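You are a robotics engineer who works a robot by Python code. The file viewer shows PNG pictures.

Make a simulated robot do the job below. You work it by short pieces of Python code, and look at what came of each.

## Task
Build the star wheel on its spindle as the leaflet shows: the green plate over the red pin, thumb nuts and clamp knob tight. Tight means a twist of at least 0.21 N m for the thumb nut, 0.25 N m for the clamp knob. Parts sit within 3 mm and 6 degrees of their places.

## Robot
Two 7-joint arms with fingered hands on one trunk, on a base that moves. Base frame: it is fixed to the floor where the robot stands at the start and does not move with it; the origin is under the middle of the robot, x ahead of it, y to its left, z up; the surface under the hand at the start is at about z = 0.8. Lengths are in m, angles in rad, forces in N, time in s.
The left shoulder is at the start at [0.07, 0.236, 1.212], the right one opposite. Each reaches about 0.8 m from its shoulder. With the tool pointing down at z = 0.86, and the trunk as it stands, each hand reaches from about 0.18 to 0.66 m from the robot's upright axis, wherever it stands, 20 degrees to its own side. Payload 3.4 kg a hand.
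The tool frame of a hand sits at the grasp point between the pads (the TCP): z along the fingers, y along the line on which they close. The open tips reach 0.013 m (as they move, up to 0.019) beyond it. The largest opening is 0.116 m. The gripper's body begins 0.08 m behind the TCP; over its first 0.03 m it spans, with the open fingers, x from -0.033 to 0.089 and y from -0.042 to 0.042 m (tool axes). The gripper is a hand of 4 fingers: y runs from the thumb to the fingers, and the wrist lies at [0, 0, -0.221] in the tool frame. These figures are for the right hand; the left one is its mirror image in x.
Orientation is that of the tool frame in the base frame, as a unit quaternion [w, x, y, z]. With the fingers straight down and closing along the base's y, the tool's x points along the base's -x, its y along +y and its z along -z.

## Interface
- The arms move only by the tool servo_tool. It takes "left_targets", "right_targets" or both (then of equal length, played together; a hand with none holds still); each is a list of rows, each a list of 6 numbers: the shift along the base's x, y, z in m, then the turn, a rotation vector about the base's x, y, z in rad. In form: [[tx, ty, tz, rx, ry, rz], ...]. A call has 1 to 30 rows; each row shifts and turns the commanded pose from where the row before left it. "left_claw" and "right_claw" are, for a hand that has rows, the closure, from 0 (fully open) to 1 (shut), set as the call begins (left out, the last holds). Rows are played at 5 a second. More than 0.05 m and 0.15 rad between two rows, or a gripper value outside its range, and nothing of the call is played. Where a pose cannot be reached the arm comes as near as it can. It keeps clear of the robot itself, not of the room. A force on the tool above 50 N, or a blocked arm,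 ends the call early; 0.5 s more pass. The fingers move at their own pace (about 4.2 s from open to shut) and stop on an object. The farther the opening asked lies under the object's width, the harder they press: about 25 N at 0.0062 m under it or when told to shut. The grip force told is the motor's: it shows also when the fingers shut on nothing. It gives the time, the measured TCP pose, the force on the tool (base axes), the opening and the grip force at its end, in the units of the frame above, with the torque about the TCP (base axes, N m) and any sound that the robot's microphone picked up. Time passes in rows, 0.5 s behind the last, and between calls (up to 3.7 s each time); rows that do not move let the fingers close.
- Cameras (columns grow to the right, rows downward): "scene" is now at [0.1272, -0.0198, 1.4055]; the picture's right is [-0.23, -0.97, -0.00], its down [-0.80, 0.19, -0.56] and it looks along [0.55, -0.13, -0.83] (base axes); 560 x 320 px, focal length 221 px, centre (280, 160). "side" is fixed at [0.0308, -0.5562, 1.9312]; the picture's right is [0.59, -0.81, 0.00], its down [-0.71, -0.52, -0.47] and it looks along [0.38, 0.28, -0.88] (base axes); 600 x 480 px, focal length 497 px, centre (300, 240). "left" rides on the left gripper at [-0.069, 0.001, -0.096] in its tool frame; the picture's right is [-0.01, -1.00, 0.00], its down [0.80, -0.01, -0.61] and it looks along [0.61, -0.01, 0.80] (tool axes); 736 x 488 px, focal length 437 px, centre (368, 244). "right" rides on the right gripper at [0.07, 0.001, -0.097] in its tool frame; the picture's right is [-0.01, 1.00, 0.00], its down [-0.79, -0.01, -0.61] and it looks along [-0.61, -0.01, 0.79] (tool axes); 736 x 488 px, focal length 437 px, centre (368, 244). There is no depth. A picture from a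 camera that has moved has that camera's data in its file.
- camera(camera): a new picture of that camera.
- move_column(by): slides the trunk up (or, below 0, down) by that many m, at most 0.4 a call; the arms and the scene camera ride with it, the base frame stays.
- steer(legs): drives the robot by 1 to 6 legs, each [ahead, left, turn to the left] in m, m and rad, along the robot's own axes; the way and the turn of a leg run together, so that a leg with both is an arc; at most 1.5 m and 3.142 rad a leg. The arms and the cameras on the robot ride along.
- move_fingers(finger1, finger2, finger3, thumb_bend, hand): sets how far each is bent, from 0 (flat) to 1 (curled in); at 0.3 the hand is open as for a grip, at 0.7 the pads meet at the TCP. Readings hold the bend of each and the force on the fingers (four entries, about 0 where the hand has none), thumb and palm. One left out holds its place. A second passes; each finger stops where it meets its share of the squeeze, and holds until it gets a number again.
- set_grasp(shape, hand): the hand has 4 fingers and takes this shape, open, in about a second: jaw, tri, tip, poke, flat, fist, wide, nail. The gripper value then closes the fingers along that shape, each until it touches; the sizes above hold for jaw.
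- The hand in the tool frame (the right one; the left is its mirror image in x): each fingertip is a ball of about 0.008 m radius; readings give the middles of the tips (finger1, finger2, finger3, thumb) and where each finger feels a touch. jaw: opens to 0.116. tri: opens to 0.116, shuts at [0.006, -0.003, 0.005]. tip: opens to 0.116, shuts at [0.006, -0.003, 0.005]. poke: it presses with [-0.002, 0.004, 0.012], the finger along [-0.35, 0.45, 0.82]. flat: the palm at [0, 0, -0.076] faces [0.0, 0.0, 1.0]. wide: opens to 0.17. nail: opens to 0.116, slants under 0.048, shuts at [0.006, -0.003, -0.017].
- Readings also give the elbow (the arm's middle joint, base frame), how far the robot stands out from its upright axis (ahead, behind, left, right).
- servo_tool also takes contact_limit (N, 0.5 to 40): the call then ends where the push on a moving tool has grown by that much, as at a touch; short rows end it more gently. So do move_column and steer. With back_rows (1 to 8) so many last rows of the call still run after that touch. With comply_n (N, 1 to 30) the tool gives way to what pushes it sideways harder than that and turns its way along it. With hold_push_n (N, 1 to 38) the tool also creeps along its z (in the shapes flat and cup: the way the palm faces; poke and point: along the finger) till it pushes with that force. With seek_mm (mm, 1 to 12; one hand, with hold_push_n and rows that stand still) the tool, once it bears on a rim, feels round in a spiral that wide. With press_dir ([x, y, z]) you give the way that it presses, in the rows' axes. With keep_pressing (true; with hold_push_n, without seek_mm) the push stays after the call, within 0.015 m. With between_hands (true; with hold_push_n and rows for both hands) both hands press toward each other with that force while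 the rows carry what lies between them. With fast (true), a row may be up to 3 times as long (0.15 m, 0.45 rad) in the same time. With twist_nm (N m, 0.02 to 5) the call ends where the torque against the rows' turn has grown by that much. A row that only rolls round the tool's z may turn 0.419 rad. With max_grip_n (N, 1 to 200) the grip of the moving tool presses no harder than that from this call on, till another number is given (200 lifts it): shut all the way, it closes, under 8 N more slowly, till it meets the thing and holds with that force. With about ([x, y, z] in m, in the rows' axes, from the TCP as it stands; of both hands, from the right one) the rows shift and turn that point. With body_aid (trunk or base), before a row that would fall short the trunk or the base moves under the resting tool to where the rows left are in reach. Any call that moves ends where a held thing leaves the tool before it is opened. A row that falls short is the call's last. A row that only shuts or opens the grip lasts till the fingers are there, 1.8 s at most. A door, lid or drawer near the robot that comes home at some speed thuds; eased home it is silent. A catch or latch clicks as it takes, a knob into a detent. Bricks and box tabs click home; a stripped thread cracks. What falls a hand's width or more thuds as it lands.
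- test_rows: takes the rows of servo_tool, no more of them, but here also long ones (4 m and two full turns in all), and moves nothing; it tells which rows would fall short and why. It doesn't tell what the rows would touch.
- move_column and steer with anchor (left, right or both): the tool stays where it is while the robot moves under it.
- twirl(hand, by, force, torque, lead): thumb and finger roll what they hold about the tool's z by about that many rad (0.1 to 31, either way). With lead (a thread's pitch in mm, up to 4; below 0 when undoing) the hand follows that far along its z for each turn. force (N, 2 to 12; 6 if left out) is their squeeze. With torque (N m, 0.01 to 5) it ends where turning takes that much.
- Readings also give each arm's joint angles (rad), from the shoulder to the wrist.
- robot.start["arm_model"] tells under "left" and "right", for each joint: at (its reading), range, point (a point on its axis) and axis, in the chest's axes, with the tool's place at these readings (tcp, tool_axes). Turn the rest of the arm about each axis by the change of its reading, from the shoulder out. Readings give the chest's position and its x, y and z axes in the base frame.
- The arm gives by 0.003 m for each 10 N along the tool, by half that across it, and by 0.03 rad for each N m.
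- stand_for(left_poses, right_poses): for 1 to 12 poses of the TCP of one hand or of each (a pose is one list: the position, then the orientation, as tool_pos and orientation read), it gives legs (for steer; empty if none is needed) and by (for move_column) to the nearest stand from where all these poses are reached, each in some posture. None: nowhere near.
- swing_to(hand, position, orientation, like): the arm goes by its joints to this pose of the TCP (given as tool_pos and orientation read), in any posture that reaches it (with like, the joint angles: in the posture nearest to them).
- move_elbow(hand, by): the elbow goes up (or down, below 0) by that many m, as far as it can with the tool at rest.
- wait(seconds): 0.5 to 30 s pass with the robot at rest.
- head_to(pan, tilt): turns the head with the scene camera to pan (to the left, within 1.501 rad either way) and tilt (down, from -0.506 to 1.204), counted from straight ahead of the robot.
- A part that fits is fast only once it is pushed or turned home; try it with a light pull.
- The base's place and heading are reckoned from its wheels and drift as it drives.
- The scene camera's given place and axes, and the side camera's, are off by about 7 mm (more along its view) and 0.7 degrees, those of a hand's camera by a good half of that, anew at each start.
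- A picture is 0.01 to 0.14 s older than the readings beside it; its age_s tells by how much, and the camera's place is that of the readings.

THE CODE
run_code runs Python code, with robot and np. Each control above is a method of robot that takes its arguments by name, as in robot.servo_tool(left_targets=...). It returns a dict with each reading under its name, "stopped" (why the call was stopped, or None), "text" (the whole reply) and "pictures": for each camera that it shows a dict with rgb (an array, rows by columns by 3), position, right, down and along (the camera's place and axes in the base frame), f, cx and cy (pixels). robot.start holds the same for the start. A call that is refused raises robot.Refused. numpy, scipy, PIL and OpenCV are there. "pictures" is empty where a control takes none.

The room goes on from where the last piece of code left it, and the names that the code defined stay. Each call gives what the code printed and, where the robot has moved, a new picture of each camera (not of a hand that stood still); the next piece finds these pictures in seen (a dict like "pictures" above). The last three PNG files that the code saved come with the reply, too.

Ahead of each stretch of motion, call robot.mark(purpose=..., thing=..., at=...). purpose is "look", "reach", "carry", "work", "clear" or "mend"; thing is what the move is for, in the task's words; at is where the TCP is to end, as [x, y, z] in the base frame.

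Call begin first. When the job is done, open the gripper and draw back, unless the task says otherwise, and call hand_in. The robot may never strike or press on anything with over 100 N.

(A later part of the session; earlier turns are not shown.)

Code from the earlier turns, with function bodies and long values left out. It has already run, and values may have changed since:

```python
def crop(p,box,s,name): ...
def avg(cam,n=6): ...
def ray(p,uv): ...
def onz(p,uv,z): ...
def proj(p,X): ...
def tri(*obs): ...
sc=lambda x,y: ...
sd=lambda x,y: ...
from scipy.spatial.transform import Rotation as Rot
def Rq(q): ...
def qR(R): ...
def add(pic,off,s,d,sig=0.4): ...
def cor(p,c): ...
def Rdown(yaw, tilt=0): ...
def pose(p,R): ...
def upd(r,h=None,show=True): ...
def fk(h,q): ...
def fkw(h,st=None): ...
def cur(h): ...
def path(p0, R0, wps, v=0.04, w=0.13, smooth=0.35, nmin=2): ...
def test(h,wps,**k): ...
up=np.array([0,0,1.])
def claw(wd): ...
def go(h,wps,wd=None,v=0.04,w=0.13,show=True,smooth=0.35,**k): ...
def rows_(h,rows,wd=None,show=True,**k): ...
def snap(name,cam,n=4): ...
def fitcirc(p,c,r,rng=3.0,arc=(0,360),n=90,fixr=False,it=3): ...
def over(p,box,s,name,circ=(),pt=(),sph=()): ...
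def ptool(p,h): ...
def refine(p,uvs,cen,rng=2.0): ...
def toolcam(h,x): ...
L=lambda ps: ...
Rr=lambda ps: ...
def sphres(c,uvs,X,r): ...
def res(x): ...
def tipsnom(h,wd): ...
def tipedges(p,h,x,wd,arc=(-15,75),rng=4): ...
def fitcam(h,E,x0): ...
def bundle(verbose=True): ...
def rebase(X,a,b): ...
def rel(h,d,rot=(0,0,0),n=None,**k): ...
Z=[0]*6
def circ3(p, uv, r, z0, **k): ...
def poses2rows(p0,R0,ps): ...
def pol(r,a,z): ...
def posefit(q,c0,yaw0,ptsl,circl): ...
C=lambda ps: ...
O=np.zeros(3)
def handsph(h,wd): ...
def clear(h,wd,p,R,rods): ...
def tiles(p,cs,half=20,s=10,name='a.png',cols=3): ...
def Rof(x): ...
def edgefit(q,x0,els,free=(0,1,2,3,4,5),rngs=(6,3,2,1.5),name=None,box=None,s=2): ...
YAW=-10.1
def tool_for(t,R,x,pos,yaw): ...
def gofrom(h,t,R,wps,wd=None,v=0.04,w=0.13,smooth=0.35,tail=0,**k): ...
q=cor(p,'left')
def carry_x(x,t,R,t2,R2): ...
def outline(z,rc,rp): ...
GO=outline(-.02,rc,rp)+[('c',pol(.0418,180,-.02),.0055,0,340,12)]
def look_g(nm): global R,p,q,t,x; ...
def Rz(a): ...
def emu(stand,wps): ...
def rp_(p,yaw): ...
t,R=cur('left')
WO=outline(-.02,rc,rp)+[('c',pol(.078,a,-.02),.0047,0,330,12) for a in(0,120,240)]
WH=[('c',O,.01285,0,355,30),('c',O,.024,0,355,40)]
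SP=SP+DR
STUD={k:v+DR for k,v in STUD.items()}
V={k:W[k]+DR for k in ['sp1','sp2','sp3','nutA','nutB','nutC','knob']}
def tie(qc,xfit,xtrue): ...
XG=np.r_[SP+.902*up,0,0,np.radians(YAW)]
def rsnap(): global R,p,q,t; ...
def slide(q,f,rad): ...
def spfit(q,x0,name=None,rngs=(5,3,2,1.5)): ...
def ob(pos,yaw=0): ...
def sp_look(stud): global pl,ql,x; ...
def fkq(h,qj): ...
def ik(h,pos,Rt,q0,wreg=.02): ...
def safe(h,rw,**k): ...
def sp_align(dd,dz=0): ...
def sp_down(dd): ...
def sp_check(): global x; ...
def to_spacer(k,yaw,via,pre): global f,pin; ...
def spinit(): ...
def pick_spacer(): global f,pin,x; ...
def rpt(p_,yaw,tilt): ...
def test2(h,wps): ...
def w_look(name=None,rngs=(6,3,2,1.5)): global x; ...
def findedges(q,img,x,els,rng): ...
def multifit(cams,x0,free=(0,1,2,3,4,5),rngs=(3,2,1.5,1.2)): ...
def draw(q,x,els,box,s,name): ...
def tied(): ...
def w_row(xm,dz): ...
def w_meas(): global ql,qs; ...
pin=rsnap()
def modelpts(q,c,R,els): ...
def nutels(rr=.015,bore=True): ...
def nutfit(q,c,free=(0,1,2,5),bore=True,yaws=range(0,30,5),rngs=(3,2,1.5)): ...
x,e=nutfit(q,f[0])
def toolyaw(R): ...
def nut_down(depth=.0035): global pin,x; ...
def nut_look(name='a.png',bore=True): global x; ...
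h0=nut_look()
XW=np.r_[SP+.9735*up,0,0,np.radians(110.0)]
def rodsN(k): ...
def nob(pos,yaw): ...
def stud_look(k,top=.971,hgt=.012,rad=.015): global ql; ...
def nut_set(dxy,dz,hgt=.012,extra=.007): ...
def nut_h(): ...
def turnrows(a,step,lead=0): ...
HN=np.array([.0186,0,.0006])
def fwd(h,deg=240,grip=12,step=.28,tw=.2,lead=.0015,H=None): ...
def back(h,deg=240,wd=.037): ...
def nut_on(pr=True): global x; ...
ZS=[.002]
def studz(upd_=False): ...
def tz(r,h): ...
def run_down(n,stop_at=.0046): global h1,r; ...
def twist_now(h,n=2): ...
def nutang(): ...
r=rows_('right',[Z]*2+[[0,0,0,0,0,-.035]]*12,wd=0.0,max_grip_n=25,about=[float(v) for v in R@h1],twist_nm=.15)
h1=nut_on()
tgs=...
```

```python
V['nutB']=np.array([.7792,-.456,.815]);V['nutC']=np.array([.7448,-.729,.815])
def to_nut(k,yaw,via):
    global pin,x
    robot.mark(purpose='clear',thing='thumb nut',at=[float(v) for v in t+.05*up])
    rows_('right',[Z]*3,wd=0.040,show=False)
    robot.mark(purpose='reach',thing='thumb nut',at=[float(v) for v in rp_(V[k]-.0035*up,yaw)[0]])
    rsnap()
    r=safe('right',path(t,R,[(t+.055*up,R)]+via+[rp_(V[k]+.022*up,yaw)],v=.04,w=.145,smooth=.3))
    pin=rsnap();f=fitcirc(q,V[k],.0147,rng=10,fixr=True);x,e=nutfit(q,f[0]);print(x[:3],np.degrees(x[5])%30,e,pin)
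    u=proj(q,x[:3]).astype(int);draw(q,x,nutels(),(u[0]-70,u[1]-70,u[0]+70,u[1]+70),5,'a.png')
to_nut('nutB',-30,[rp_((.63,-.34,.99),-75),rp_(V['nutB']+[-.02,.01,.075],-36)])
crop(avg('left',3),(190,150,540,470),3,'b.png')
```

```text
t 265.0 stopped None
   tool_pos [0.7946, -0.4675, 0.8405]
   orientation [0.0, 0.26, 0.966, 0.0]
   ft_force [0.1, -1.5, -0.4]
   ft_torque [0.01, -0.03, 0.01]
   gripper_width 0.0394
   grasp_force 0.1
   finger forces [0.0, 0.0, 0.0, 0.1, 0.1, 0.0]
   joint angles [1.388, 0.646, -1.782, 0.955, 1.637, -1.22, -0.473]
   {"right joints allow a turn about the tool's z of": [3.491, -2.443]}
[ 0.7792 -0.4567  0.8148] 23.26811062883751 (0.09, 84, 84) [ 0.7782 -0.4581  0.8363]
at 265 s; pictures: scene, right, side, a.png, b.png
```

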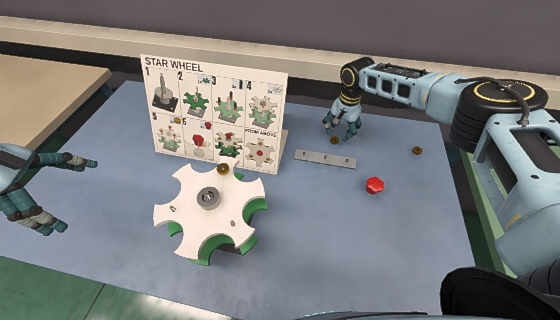

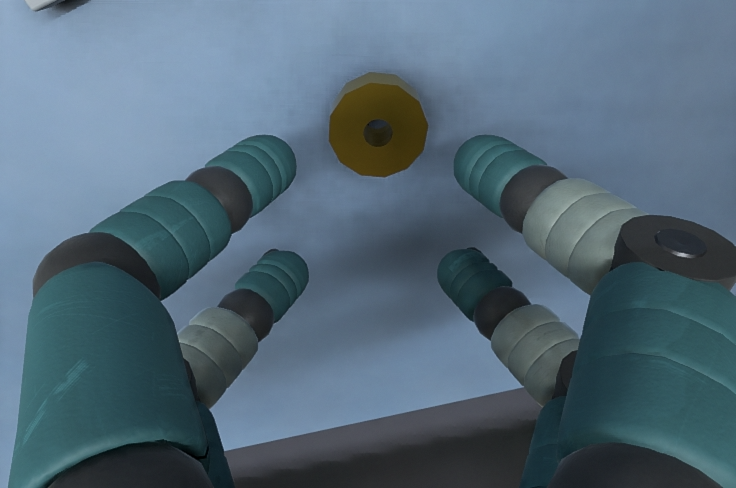

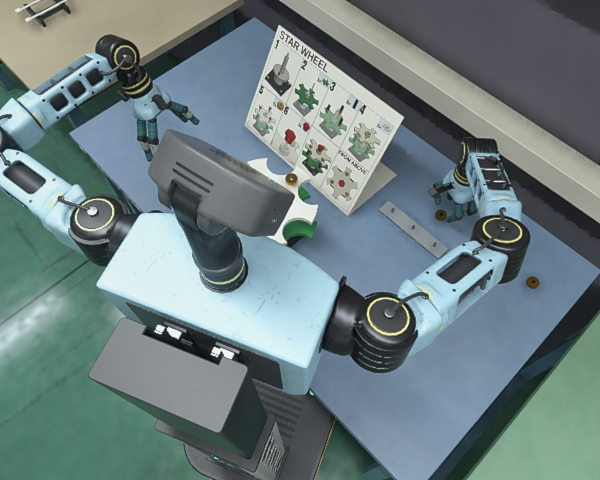

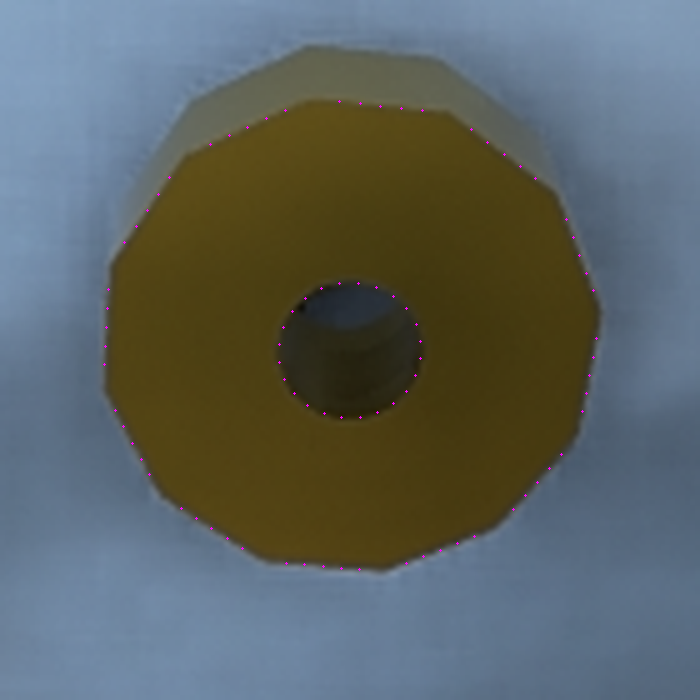

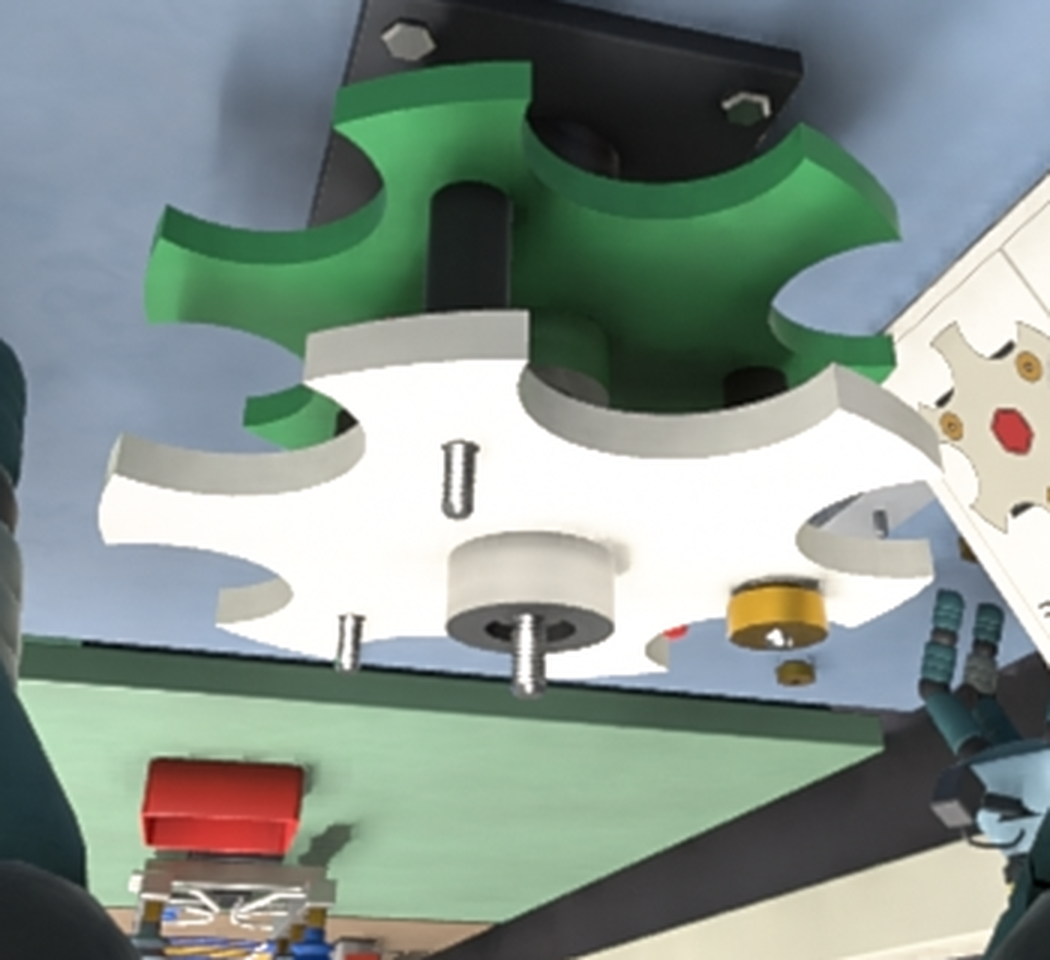

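```python
def wheel_update():
    global XW,XG,STUD,YAW
    ql=cor(avg('left',4),'left');qs=cor(avg('scene',4),'scene');best=None
    for dy in(0,-1.5):
        a,e=edgefit(ql,XW+[0,0,0,0,0,np.radians(dy)],WO+WH,free=(0,1,2,5),rngs=(5,3,1.5))
        if best is None or e[0]<best[1][0]: best=(a,e)
    a,e=best;b,e2=edgefit(qs,np.r_[XW[:5],a[5]],WO,free=(0,1,5),rngs=(2,1.5,1.2))
    g,e3=edgefit(ql,np.r_[a[:3]-.072*up,0,0,a[5]-np.radians(120)],GO,free=(0,1,2,5),rngs=(3,2,1.5))
    print('white',a[:3]-SP,np.degrees(a[5]),e,b[:3]-SP,np.degrees(b[5]),e2,'green',g[:3]-SP,np.degrees(g[5]),e3)
    XW[5]=(a[5]+b[5])/2;YAW=np.degrees(XW[5])-120;XG[5]=np.radians(YAW)
    STUD={k:SP+pol(.078,YAW+an,0) for k,an in [('s1',0),('s2',240),('s3',120)]}
wheel_update()
def nut_pick():
    global h0,r
    nut_down(.0032)
    d=x[:3]-.0042*up-pin;assert np.linalg.norm(d)<.004
    r=rows_('right',[np.r_[d[:2]*.6,d[2]*.7,0,0,0]]+[Z]*8,wd=0.0,max_grip_n=10)
    h0=nut_look(None);assert r['right_grasp_force']>4 and np.linalg.norm(h0-HN)<.003
def nut_carry(k,yaw,via):
    global h1,r
    robot.mark(purpose='carry',thing='thumb nut',at=[float(v) for v in rp_(STUD[k]+.968*up,yaw)[0]])
    h1=h0
    wps=[nob(p_,y_) for p_,y_ in via]+[nob(STUD[k]+.993*up,yaw)]
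    r=safe('right',[[0,0,.004,0,0,0],[0,0,.008,0,0,0],[0,0,.012,0,0,0]],show=False)
    h1=nut_look(None);assert np.linalg.norm(h1-h0)<.002
    r=safe('right',path(t,R,wps,v=.04,w=.148,smooth=.35))
    h1=nut_look(None)
nut_pick()
nut_carry('s3',168,[((.64,-.36,.965),35),((.53,-.21,1.03),100),(STUD['s3']+1.028*up,158)])
dd=stud_look('s3',hgt=.014)
```

```text
white [0.0013 0.0003 0.9768] 108.63311996427154 (0.24, 201, 232) [ 0.0003 -0.0007  0.9735] 108.49939546206826 (0.32, 150, 162) green [ 0.0012 -0.0019  0.9043] -11.476291592859907 (0.28, 87, 138)
t 266.6 stopped None
   tool_pos [0.7948, -0.4679, 0.8168]
   orientation [0.002, 0.315, 0.949, 0.001]
   ft_force [0.2, -0.3, 0.3]
   ft_torque [0.02, 0.01, 0.04]
   gripper_width 0.0394
   grasp_force 0.1
   finger forces [0.0, 0.0, 0.1, 0.1, 0.0, 0.0]
   joint angles [1.335, 0.611, -1.773, 0.894, 1.628, -1.18, -0.377]
   {"right joints allow a turn about the tool's z of": [3.316, -2.618]}
[ 0.7789 -0.4566  0.8147] (0.09, 84, 84) nut top from pinch (tool) [-0.0006 -0.0004 -0.0024]
t 268.8 stopped None
   tool_pos [0.7948, -0.4682, 0.8141]
   orientation [0.002, 0.315, 0.949, 0.001]
   ft_force [0.7, 0.8, -0.5]
   ft_torque [-0.02, 0.0, -0.06]
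   gripper_width 0.0158
   grasp_force 10.2
   finger forces [8.1, 0.0, 0.1, 0.1, 7.9, 0.0]
   joint angles [1.33, 0.607, -1.773, 0.887, 1.628, -1.178, -0.38]
   {'left_mean force': [0.14, -0.31, -0.07], 'right_mean force': [-0.2, -0.23, 0.39], 'right_touch': [[0.0198, 0.0162, 0.0037], None, None, [0.0177, -0.0112, 0.0038]], "right joints allow a turn about the tool's z of": [3.316, -2.618]}
nut [ 0.7805 -0.4533  0.8151] [-0.9601  1.4457 -3.6192] (0.12, 83, 84) in tool [ 0.0183  0.0026 -0.0004]
nut [ 0.7809 -0.4537  0.8408] [-1.1554  0.59   -3.1893] (0.1, 78, 84) in tool [0.018  0.0023 0.0001]
t 276.7 stopped None
   tool_pos [0.4399, -0.0463, 0.991]
   orientation [-0.001, 0.995, -0.103, -0.004]
   ft_force [-0.3, -0.3, -0.2]
   ft_torque [0.02, 0.01, -0.02]
   gripper_width 0.0156
   grasp_force 10.2
   finger forces [9.0, 0.0, 0.0, 0.0, 9.0, 0.1]
   joint angles [1.655, -0.312, -1.628, 1.26, 1.676, -1.51, -2.677]
   {'right_touch': [[0.0189, 0.0164, 0.0037], None, None, [0.0175, -0.0121, 0.0042]], "right joints allow a turn about the tool's z of": [5.76, -0.175]}
nut [ 0.4575 -0.0498  0.9923] [   0.8082    0.0872 -157.9737] (0.13, 79, 84) in tool [0.018  0.002  0.0002]
white by right cam [-0.0008  0.0015  0.0018] 108.54091906760527 (0.28, 30, 162)
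stud top - part bottom [-0.0022  0.0003 -0.0054]
at 277 s; pictures: scene, right, side, a.png, b.png
```

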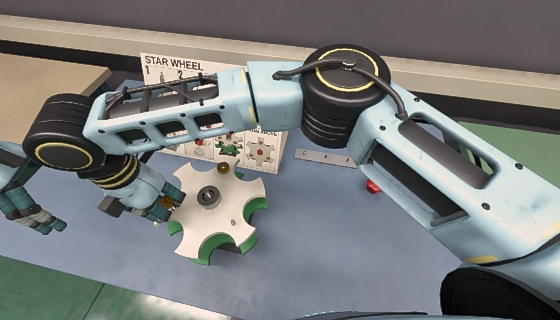

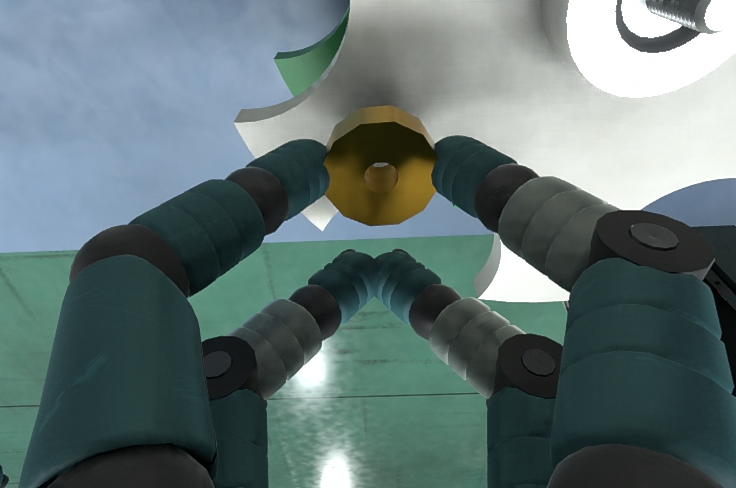

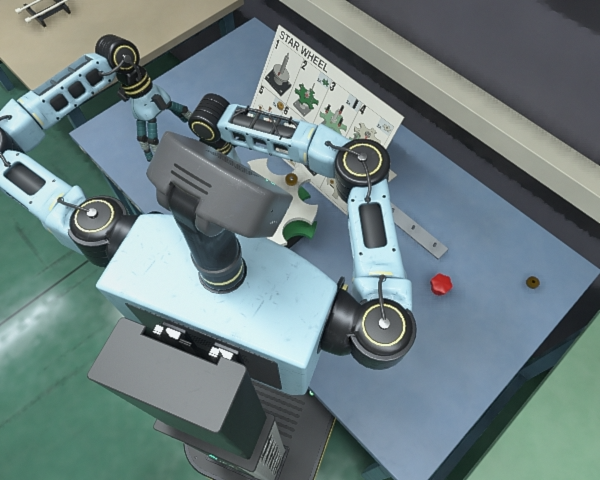

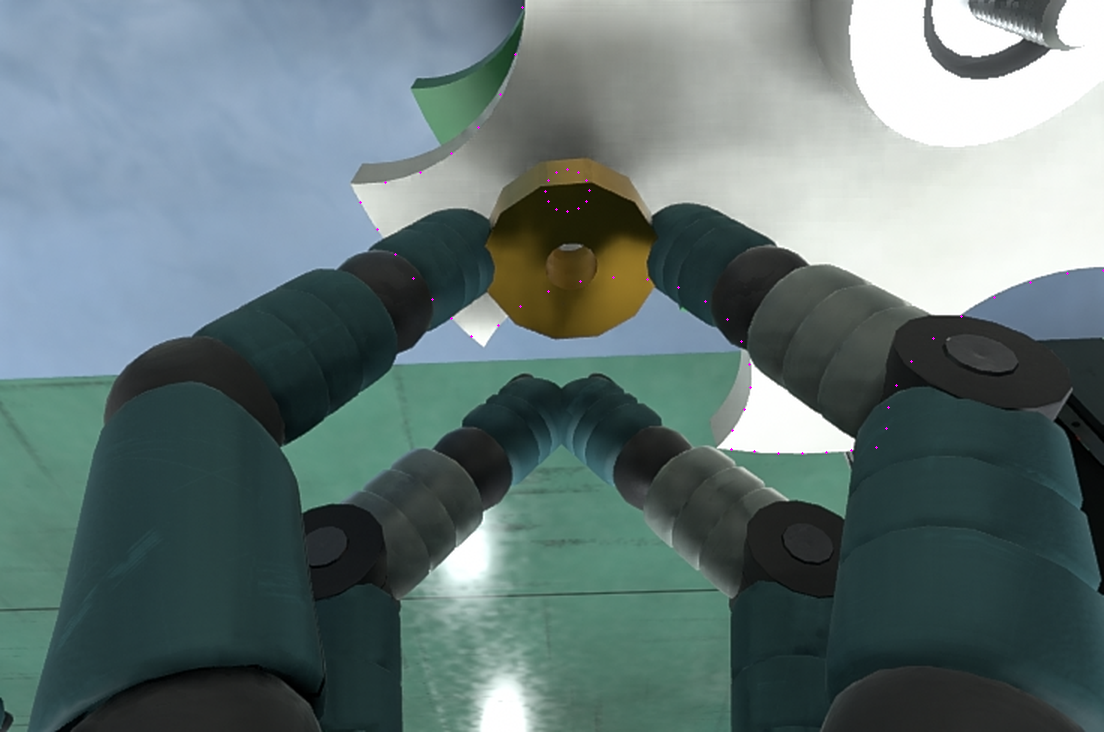

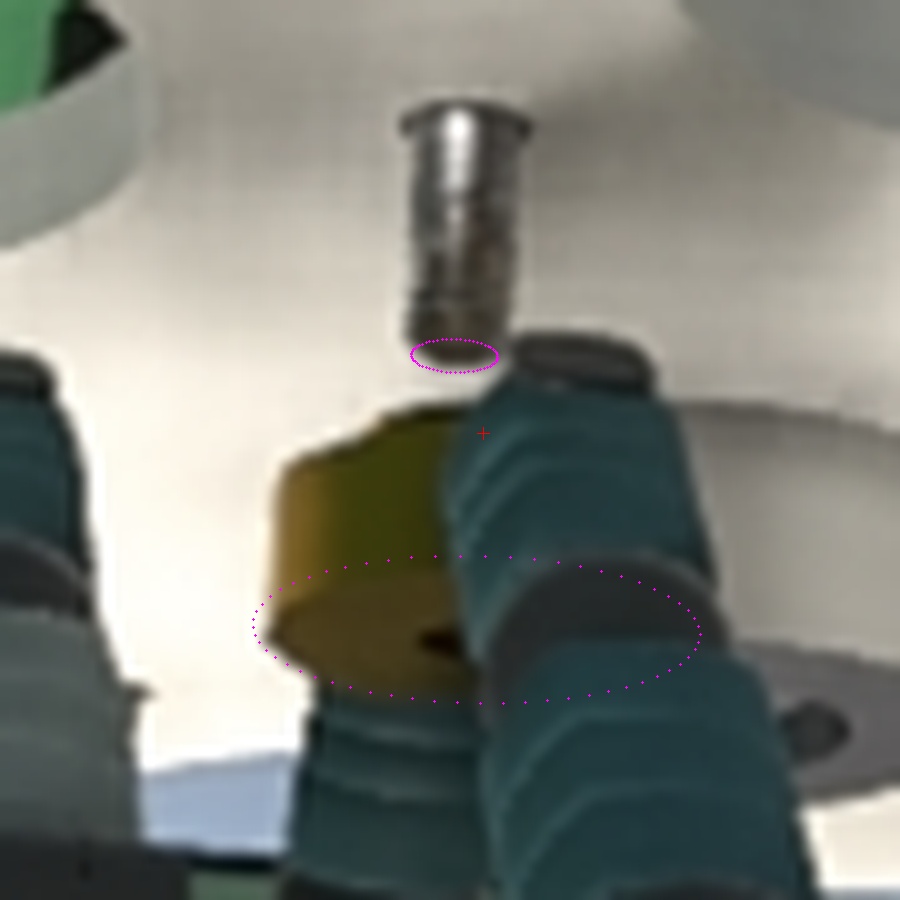

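```python
def part_align(dxy,hgt,dz=-.002):
    bot=x[:3]+Rof(x)@[0,0,-hgt];rv=-np.r_[x[3:5],0];sh=np.r_[dxy,dz]-np.cross(rv,bot-t)
    return safe('right',[np.r_[sh,rv]],show=False)
part_align([-.0025,.0002],.014)
h1=nut_look(None);dd=stud_look('s3',hgt=.014)
def nut_lower(dd,bias=(0,0)):
    global h1,r
    tot=-dd[2]+.0125+.005;n=int(np.ceil(tot/.0022))
    r=safe('right',[np.r_[(dd[:2]+bias)*.8,-.0005,0,0,0]]+[[0,0,-tot/n,0,0,0]]*n,contact_limit=3.5)
    h1=nut_look('c.png');nut_h()
if np.linalg.norm(dd[:2])<.0015: nut_lower(dd,(-.0003,0))
```

```text
nut [ 0.4539 -0.0497  0.9915] [  -0.4881   -0.4094 -158.0431] (0.12, 78, 84) in tool [0.0181 0.002  0.    ]
white by right cam [-0.0014  0.0004  0.0025] 108.2998581283869 (0.33, 34, 162)
stud top - part bottom [ 0.001  -0.0004 -0.004 ]
t 280.2 stopped stopped in row 11 (right hand): the force on the tool changed by as much as was asked; the commanded pose now lies on the row's line, as far along as the tool got
   tool_pos [0.4382, -0.0465, 0.9709]
   orientation [0.01, 0.995, -0.104, 0.002]
   ft_force [0.0, -1.2, 1.7]
   ft_torque [-0.01, 0.01, -0.05]
   gripper_width 0.0157
   grasp_force 10.1
   finger forces [9.8, 0.1, 0.0, 0.0, 9.0, 0.0]
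   joint angles [1.62, -0.337, -1.662, 1.237, 1.651, -1.503, -2.674]
   {'right_touch': [[0.0186, 0.0161, 0.0043], None, None, [0.0179, -0.0112, 0.0034]], "right joints allow a turn about the tool's z of": [5.585, -0.175], 'stopped in row 11 (right hand)': "the force on the tool changed by as much as was asked; the commanded pose now lies on the row's line, as far along as the tool got"}
nut [ 0.455  -0.0508  0.9745] [  -0.002     0.4683 -157.7802] (0.14, 75, 84) in tool [ 0.018   0.0023 -0.0002]
top over white plate 0.019 (0.16, 26, 162)
at 280 s; pictures: scene, right, side, a.png, b.png, c.png
```

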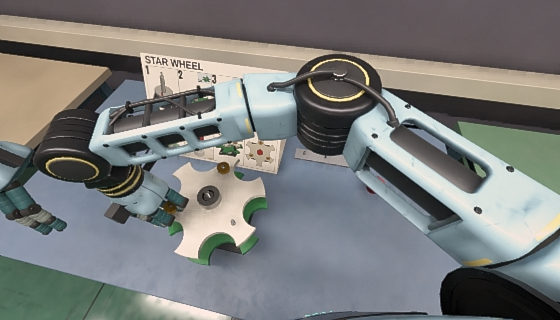

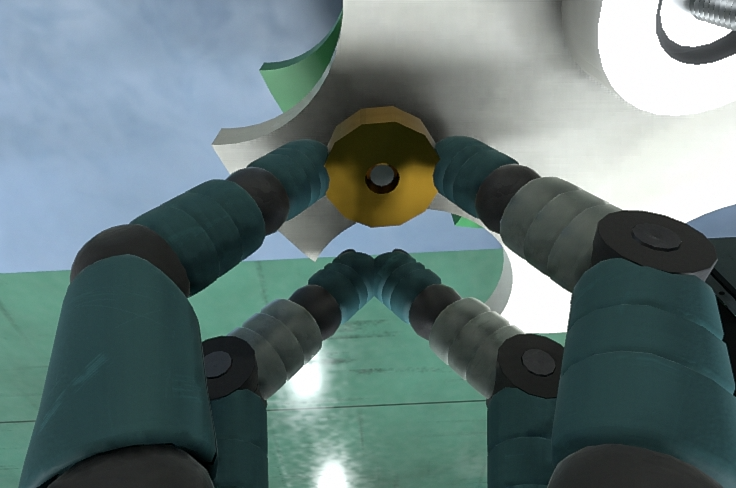

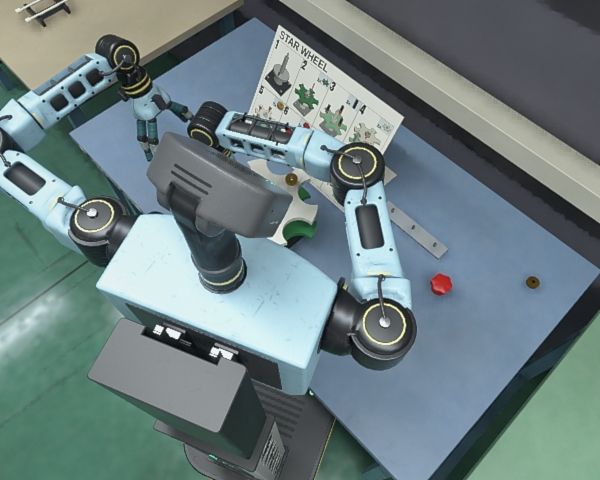

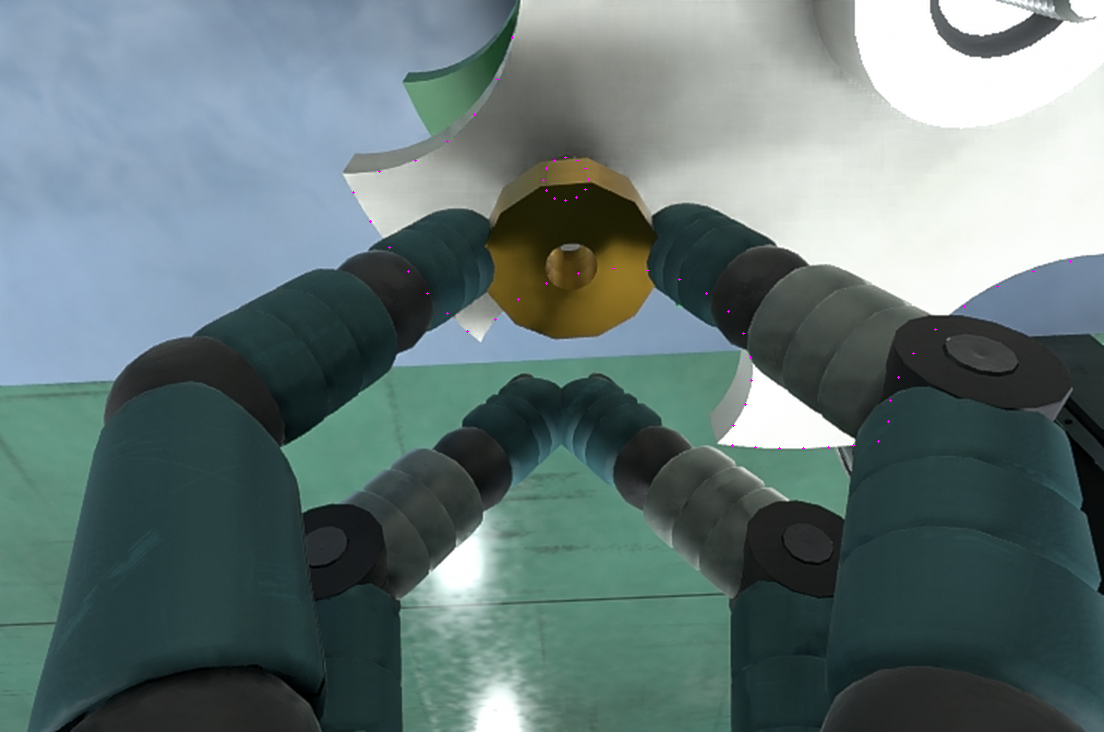

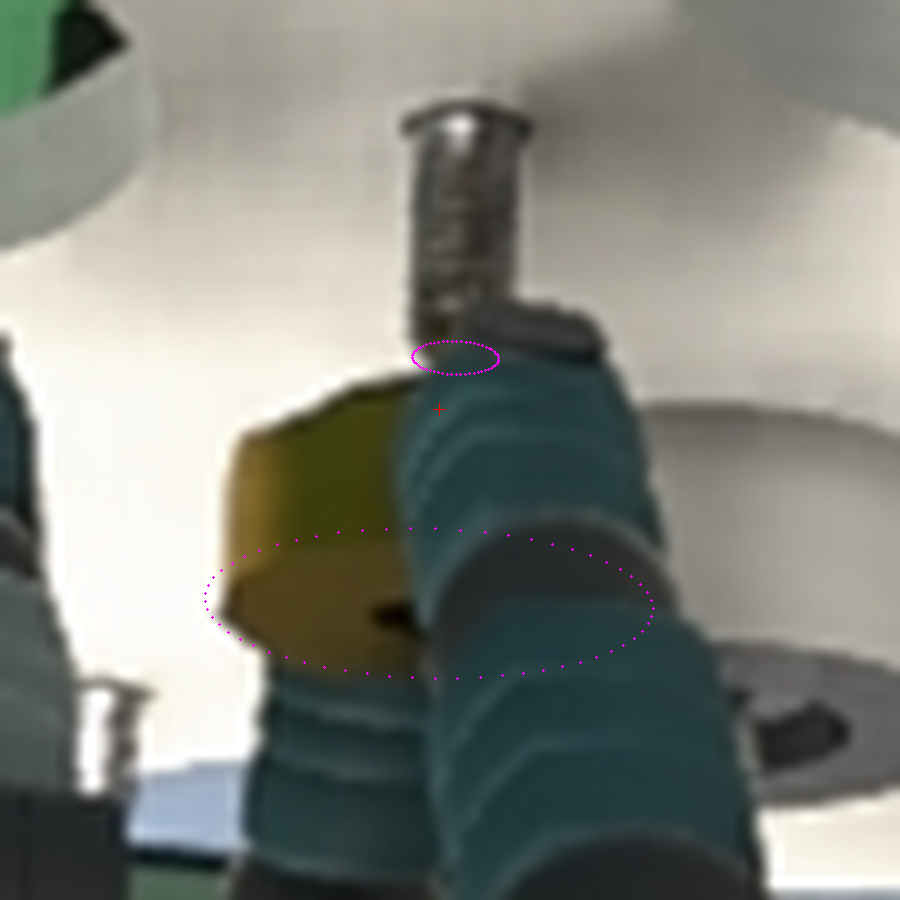

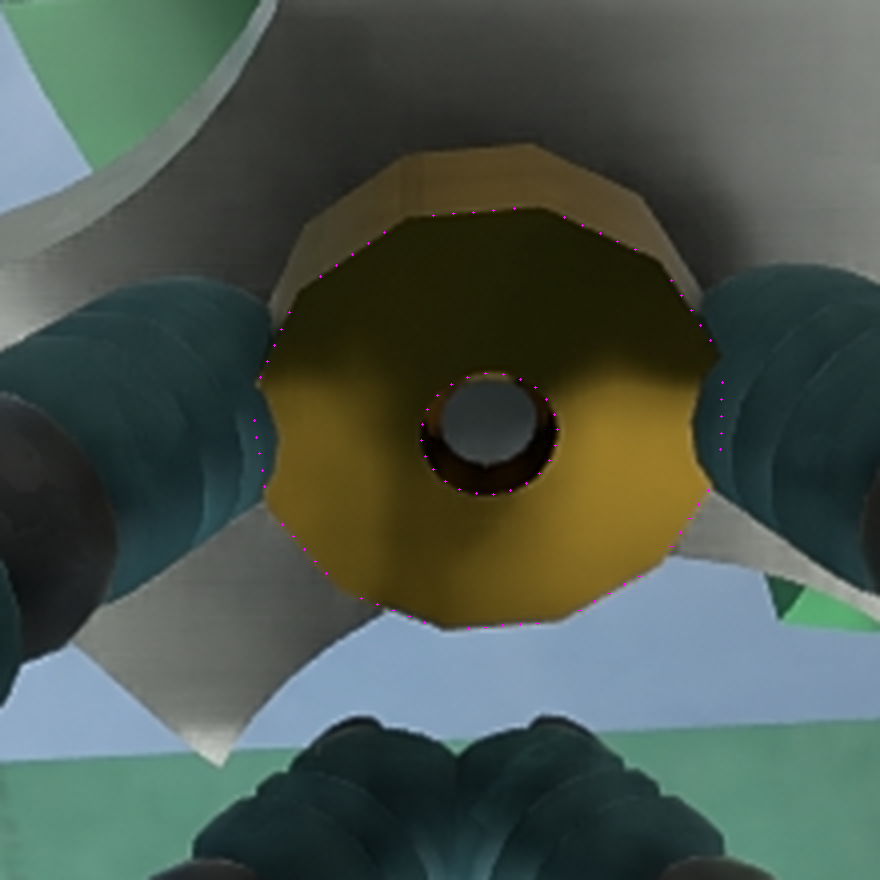

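```python
ZS[0]=-.0025
h1=nut_on();print(studz(True));nut_h()
draw(q,x,nutels(),(260,70,480,290),4,'a.png')
crop(avg('left',3),(190,150,540,470),3,'b.png')
print(r['text'])
```

```text
yaw -192 nut in tool [ 0.0181  0.0023 -0.0005] flats 3.8 (0.12, 54, 60) stud over nut -0.0017
-0.0017
top over white plate 0.0194 (0.12, 24, 162)
clock: 280.2
left_tool_pos: [0.4541, 0.1255, 1.0203]
left_orientation: [0.119, 0.73, -0.661, 0.127]
left_ft_force: [0.2, 0.0, 1.3]
left_ft_torque: [0.01, 0.01, -0.02]
left_gripper_width: 0.1156
left_grasp_force: 0.1
left_shape: jaw
left_bend: [0.3, 0.3, 0.3, 0.31]
left_finger forces: [0.0, 0.0, 0.0, 0.0, 0.0, 0.0]
left_fingertips: [[-0.0188, 0.0663, 0.0049], [0.0189, 0.0649, 0.0051], [0.0188, -0.0664, 0.0051], [-0.0178, -0.0667, 0.0036]]
left_joint angles: [1.545, 1.459, -1.482, 1.843, -1.216, 1.555, 0.232]
left_elbow: [0.1417, 0.2086, 1.2078]
right_tool_pos: [0.4382, -0.0465, 0.9709]
right_orientation: [0.01, 0.995, -0.104, 0.002]
right_ft_force: [0.0, -1.2, 1.7]
right_ft_torque: [-0.01, 0.01, -0.05]
right_gripper_width: 0.0157
right_grasp_force: 10.1
right_shape: tip
right_bend: [0.61, 0.71, 0.71, 0.63]
right_finger forces: [9.8, 0.1, 0.0, 0.0, 9.0, 0.0]
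right_fingertips: [[0.0197, 0.0217, 0.0039], [-0.0183, 0.006, 0.0033], [-0.0192, -0.0047, 0.0045], [0.0182, -0.0176, 0.0045]]
right_touch: [[0.0186, 0.0161, 0.0043], -, -, [0.0179, -0.0112, 0.0034]]
right_joint angles: [1.62, -0.337, -1.662, 1.237, 1.651, -1.503, -2.674]
right_elbow: [0.4862, -0.3439, 1.2192]
right joints allow a turn about the tool's z of: [5.585, -0.175]
trunk travel left (down, up): [-0.716, 0.224]
robot x, y, heading: [0.1509, -0.3091, 0.262]
stands out: [0.489, 0.263, 0.567, 0.301]
chest position: [0.1511, -0.3096, 1.2093]
chest axes: [[0.9661, 0.2582, -0.0023], [-0.2582, 0.9661, -0.002], [0.0017, 0.0026, 1.0]]
head pan, tilt: [-0.232, 0.969]
stopped in row 11 (right hand): the force on the tool changed by as much as was asked; the commanded pose now lies on the row's line, as far along as the tool got
at 280 s; pictures: a.png, b.png
```

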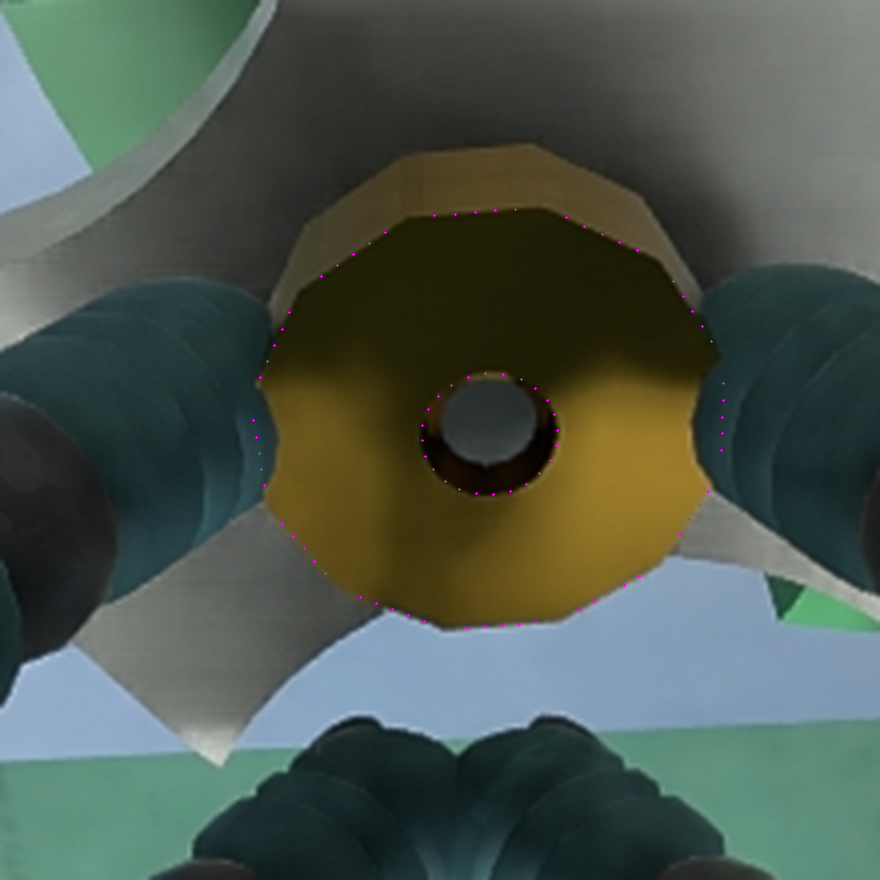

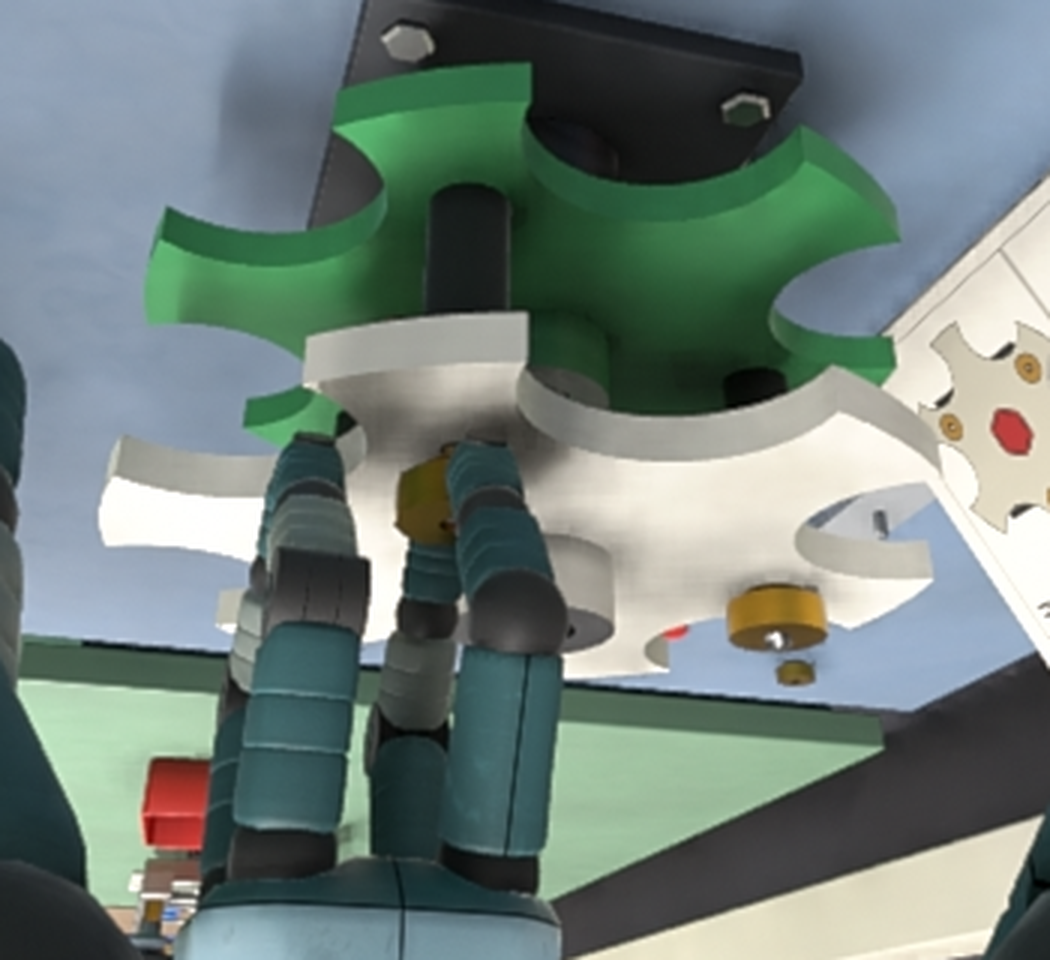

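```python
c=x[:3].copy();print(c,STUD['s3'],SP)
off=np.r_[c[:2]-STUD['s3'][:2],0]
for yaw in range(168,-160,-20):
    p_,R_=nob(c-off-.004*up,yaw)
    print(yaw,'open',clear('right',.037,p_,R_,rodsN('s3')).round(4),'lift 15',clear('right',.037,p_+.015*up,R_,rodsN('s3')).round(4).min(),'lift 20',clear('right',.037,p_+.02*up,R_,rodsN('s3')).round(4).min())
print(test2('right',[nob(c,y) for y in range(150,-149,-33)]))
```

```text
[ 0.4551 -0.0509  0.9747] [ 0.4561 -0.0508  0.    ] [ 0.4809 -0.1247  0.    ]
168 open [0.098  0.0733 0.0217 0.0307] lift 15 0.0262 lift 20 0.0277
148 open [0.0986 0.0767 0.0303 0.0442] lift 15 0.033 lift 20 0.0341
128 open [0.098  0.086  0.0402 0.0581] lift 15 0.0411 lift 20 0.042
108 open [0.0963 0.098  0.0491 0.0581] lift 15 0.0494 lift 20 0.0502
88 open [0.0829 0.0986 0.0398 0.0582] lift 15 0.0406 lift 20 0.0415
68 open [0.0728 0.098  0.0284 0.043 ] lift 15 0.0309 lift 20 0.032
48 open [0.0694 0.0963 0.0183 0.0278] lift 15 0.0227 lift 20 0.0242
28 open [0.0627 0.0829 0.0124 0.0176] lift 15 0.0181 lift 20 0.02
8 open [0.0584 0.0728 0.0131 0.0186] lift 15 0.0187 lift 20 0.0205
-12 open [0.063  0.0694 0.002  0.0072] lift 15 0.0077 lift 20 0.0103
-32 open [ 0.0733  0.0627 -0.0036  0.0085] lift 15 0.0014 lift 20 0.0053
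-52 open [0.0723 0.0584 0.0045 0.0235] lift 15 0.006 lift 20 0.0089
-72 open [0.0642 0.063  0.0151 0.0341] lift 15 0.0159 lift 20 0.0177
-92 open [0.0616 0.0733 0.0034 0.0218] lift 15 0.0056 lift 20 0.0085
-112 open [ 0.0671  0.0723 -0.0005  0.0098] lift 15 0.0043 lift 20 0.0075
-132 open [0.0733 0.0642 0.0068 0.0117] lift 15 0.0128 lift 20 0.0148
-152 open [0.0767 0.0616 0.0169 0.0216] lift 15 0.0226 lift 20 0.0245
every row is in reach
at 280 s; pictures: scene, side
```

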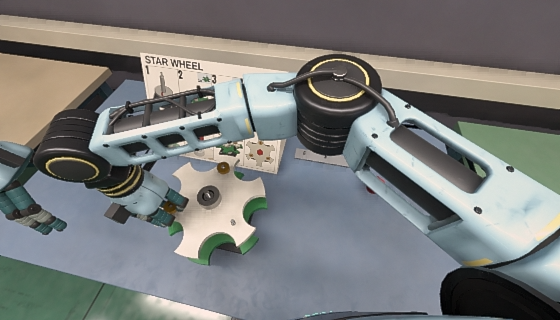

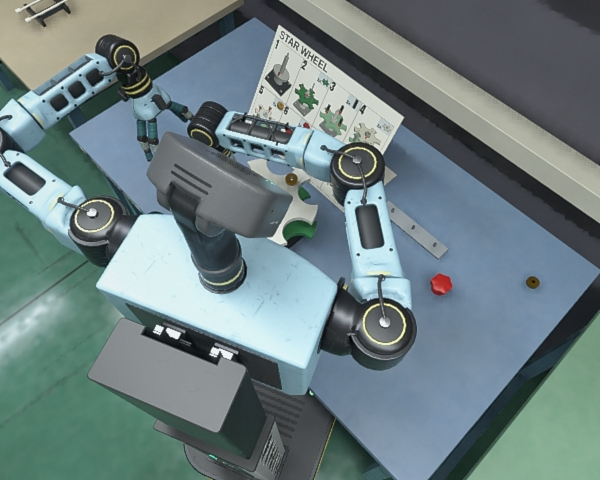

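```python
robot.mark(purpose='work',thing='thumb nut',at=[float(v) for v in t-.0045*up])
r=rows_('right',[[0,0,0,0,0,-.08]]+[[0,0,0,0,0,-.149]]*17,about=[float(v) for v in R@h1],hold_push_n=2,twist_nm=.25)
h1=nut_on();print(studz(True),tz(r,h1));draw(q,x,nutels(),(260,70,480,290),4,'a.png');print(r['text'][-500:])
```

```text
t 284.5 stopped None
   tool_pos [0.4737, -0.0495, 0.9721]
   orientation [-0.005, -0.16, 0.987, 0.005]
   ft_force [-1.2, 1.9, 0.9]
   ft_torque [-0.02, 0.03, -0.02]
   gripper_width 0.0148
   grasp_force 9.4
   finger forces [9.7, 0.0, 0.0, 0.1, 7.7, 0.1]
   joint angles [1.552, -0.276, -1.6, 1.201, 1.571, -1.529, -0.154]
   {'right_touch': [[0.0195, 0.0165, 0.0035], None, None, [0.0176, -0.012, 0.0053]], "right joints allow a turn about the tool's z of": [3.142, -2.793]}
yaw 18 nut in tool [ 0.0186  0.0023 -0.0003] flats 4.2 (0.11, 55, 60) stud over nut -0.0013
-0.0013 0.019
-, [0.0176, -0.012, 0.0053]]
right_joint angles: [1.552, -0.276, -1.6, 1.201, 1.571, -1.529, -0.154]
right_elbow: [0.4986, -0.3582, 1.203]
right joints allow a turn about the tool's z of: [3.142, -2.793]
trunk travel left (down, up): [-0.716, 0.224]
robot x, y, heading: [0.1509, -0.3091, 0.262]
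stands out: [0.489, 0.263, 0.568, 0.298]
chest position: [0.1507, -0.3091, 1.2093]
chest axes: [[0.9661, 0.2583, -0.0021], [-0.2583, 0.9661, -0.0026], [0.0014, 0.003, 1.0]]
head pan, tilt: [-0.232, 0.969]
at 284 s; pictures: scene, right, side, a.png
```

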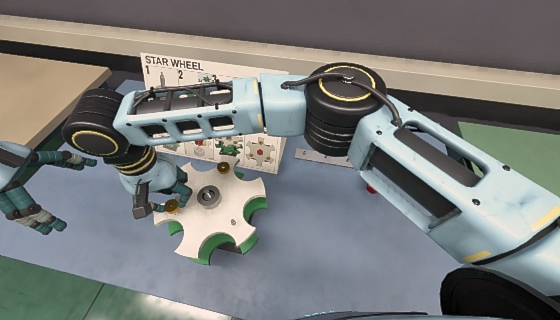

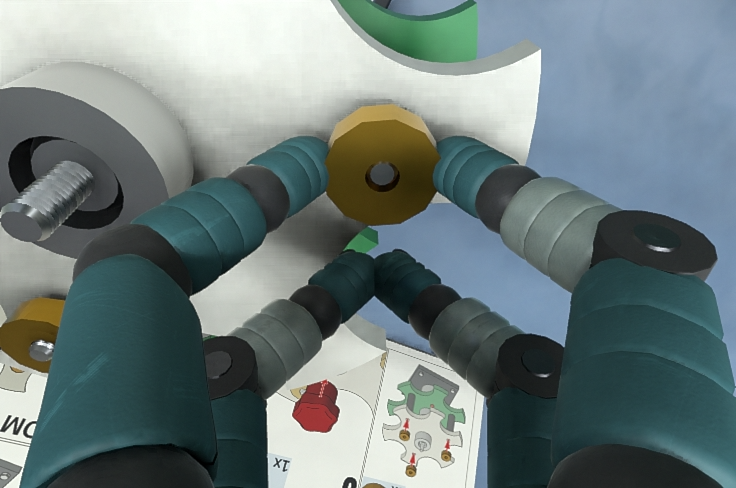

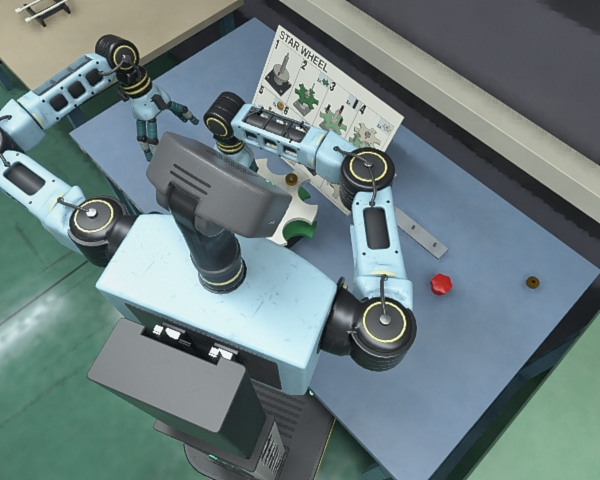

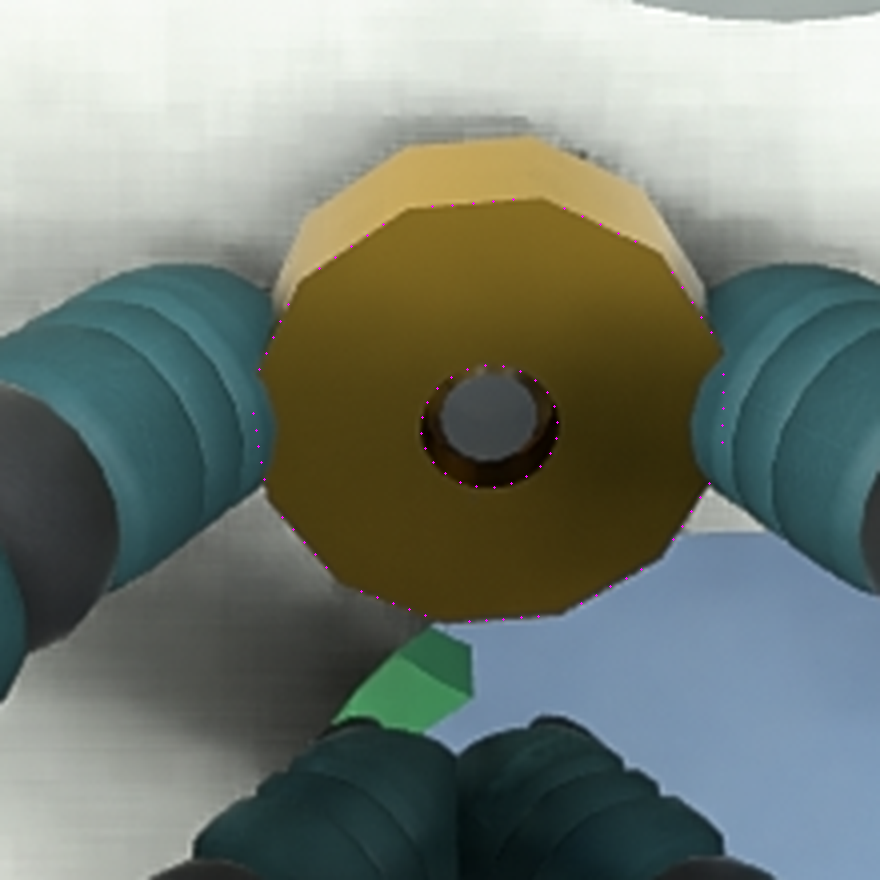

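```python
r=rows_('right',turnrows(-np.radians(164),.28,.0011),about=[float(v) for v in R@h1],fast=True,twist_nm=.2)
h1=nut_on();print(studz(True),tz(r,h1));draw(q,x,nutels(),(260,70,480,290),4,'a.png')
def backrows(deg,lift,up_rows=(0,3),dn_rows=(-7,-1),step=.38):
    rw=np.array(turnrows(np.radians(deg),step));rw=np.r_[np.zeros((3,6)),rw];n=len(rw)
    a,b=up_rows[0]+2,up_rows[1]+2;rw[a:b,2]+=lift/(b-a)
    a,b=n+dn_rows[0],n+dn_rows[1];rw[a:b,2]-=lift/(b-a)
    return rw
def simclear(rw,k,h,wd):
    c_=t+R@h;c_[:2]=(STUD[k] if k in STUD else SP)[:2];R_=R.copy();o=[]
    for a in rw:
        m=[]
        for j in range(3):
            c_=c_+a[:3]/3;R_=Rot.from_rotvec(a[3:]/3).as_matrix()@R_
            m.append(clear('right',wd,c_-R_@h,R_,rodsN(k)).min())
        o.append((int(toolyaw(R_)),round(min(m)*1000,1)))
    return o
rw=backrows(300,.024);print(simclear(rw,'s3',h1,.038))
```

```text
t 287.6 stopped None
   tool_pos [0.44, -0.0601, 0.9715]
   orientation [0.009, 0.955, 0.296, 0.005]
   ft_force [0.9, 1.6, 1.4]
   ft_torque [0.03, 0.04, 0.08]
   gripper_width 0.0149
   grasp_force 10.3
   finger forces [8.8, 0.0, 0.0, 0.0, 9.9, 0.1]
   joint angles [1.555, -0.267, -1.606, 1.349, 1.552, -1.55, 2.847]
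   {'right_touch': [[0.0188, 0.0156, 0.0037], None, None, [0.0181, -0.0116, 0.005]], "right joints allow a turn about the tool's z of": [0.175, -5.76]}
yaw -146 nut in tool [ 0.0184  0.0017 -0.0007] flats 5.7 (0.16, 54, 60) stud over nut -0.0007
-0.0007 0.062
[(-145, np.float64(16.1)), (-145, np.float64(16.1)), (-145, np.float64(17.0)), (-134, np.float64(14.6)), (-113, np.float64(11.4)), (-91, np.float64(11.8)), (-70, np.float64(15.3)), (-49, np.float64(12.0)), (-27, np.float64(10.3)), (-6, np.float64(11.6)), (15, np.float64(21.1)), (36, np.float64(21.8)), (58, np.float64(23.4)), (79, np.float64(30.2)), (-259, np.float64(39.9)), (-237, np.float64(43.5)), (-216, np.float64(32.9)), (-205, np.float64(27.8))]
at 288 s; pictures: scene, right, side, a.png
```

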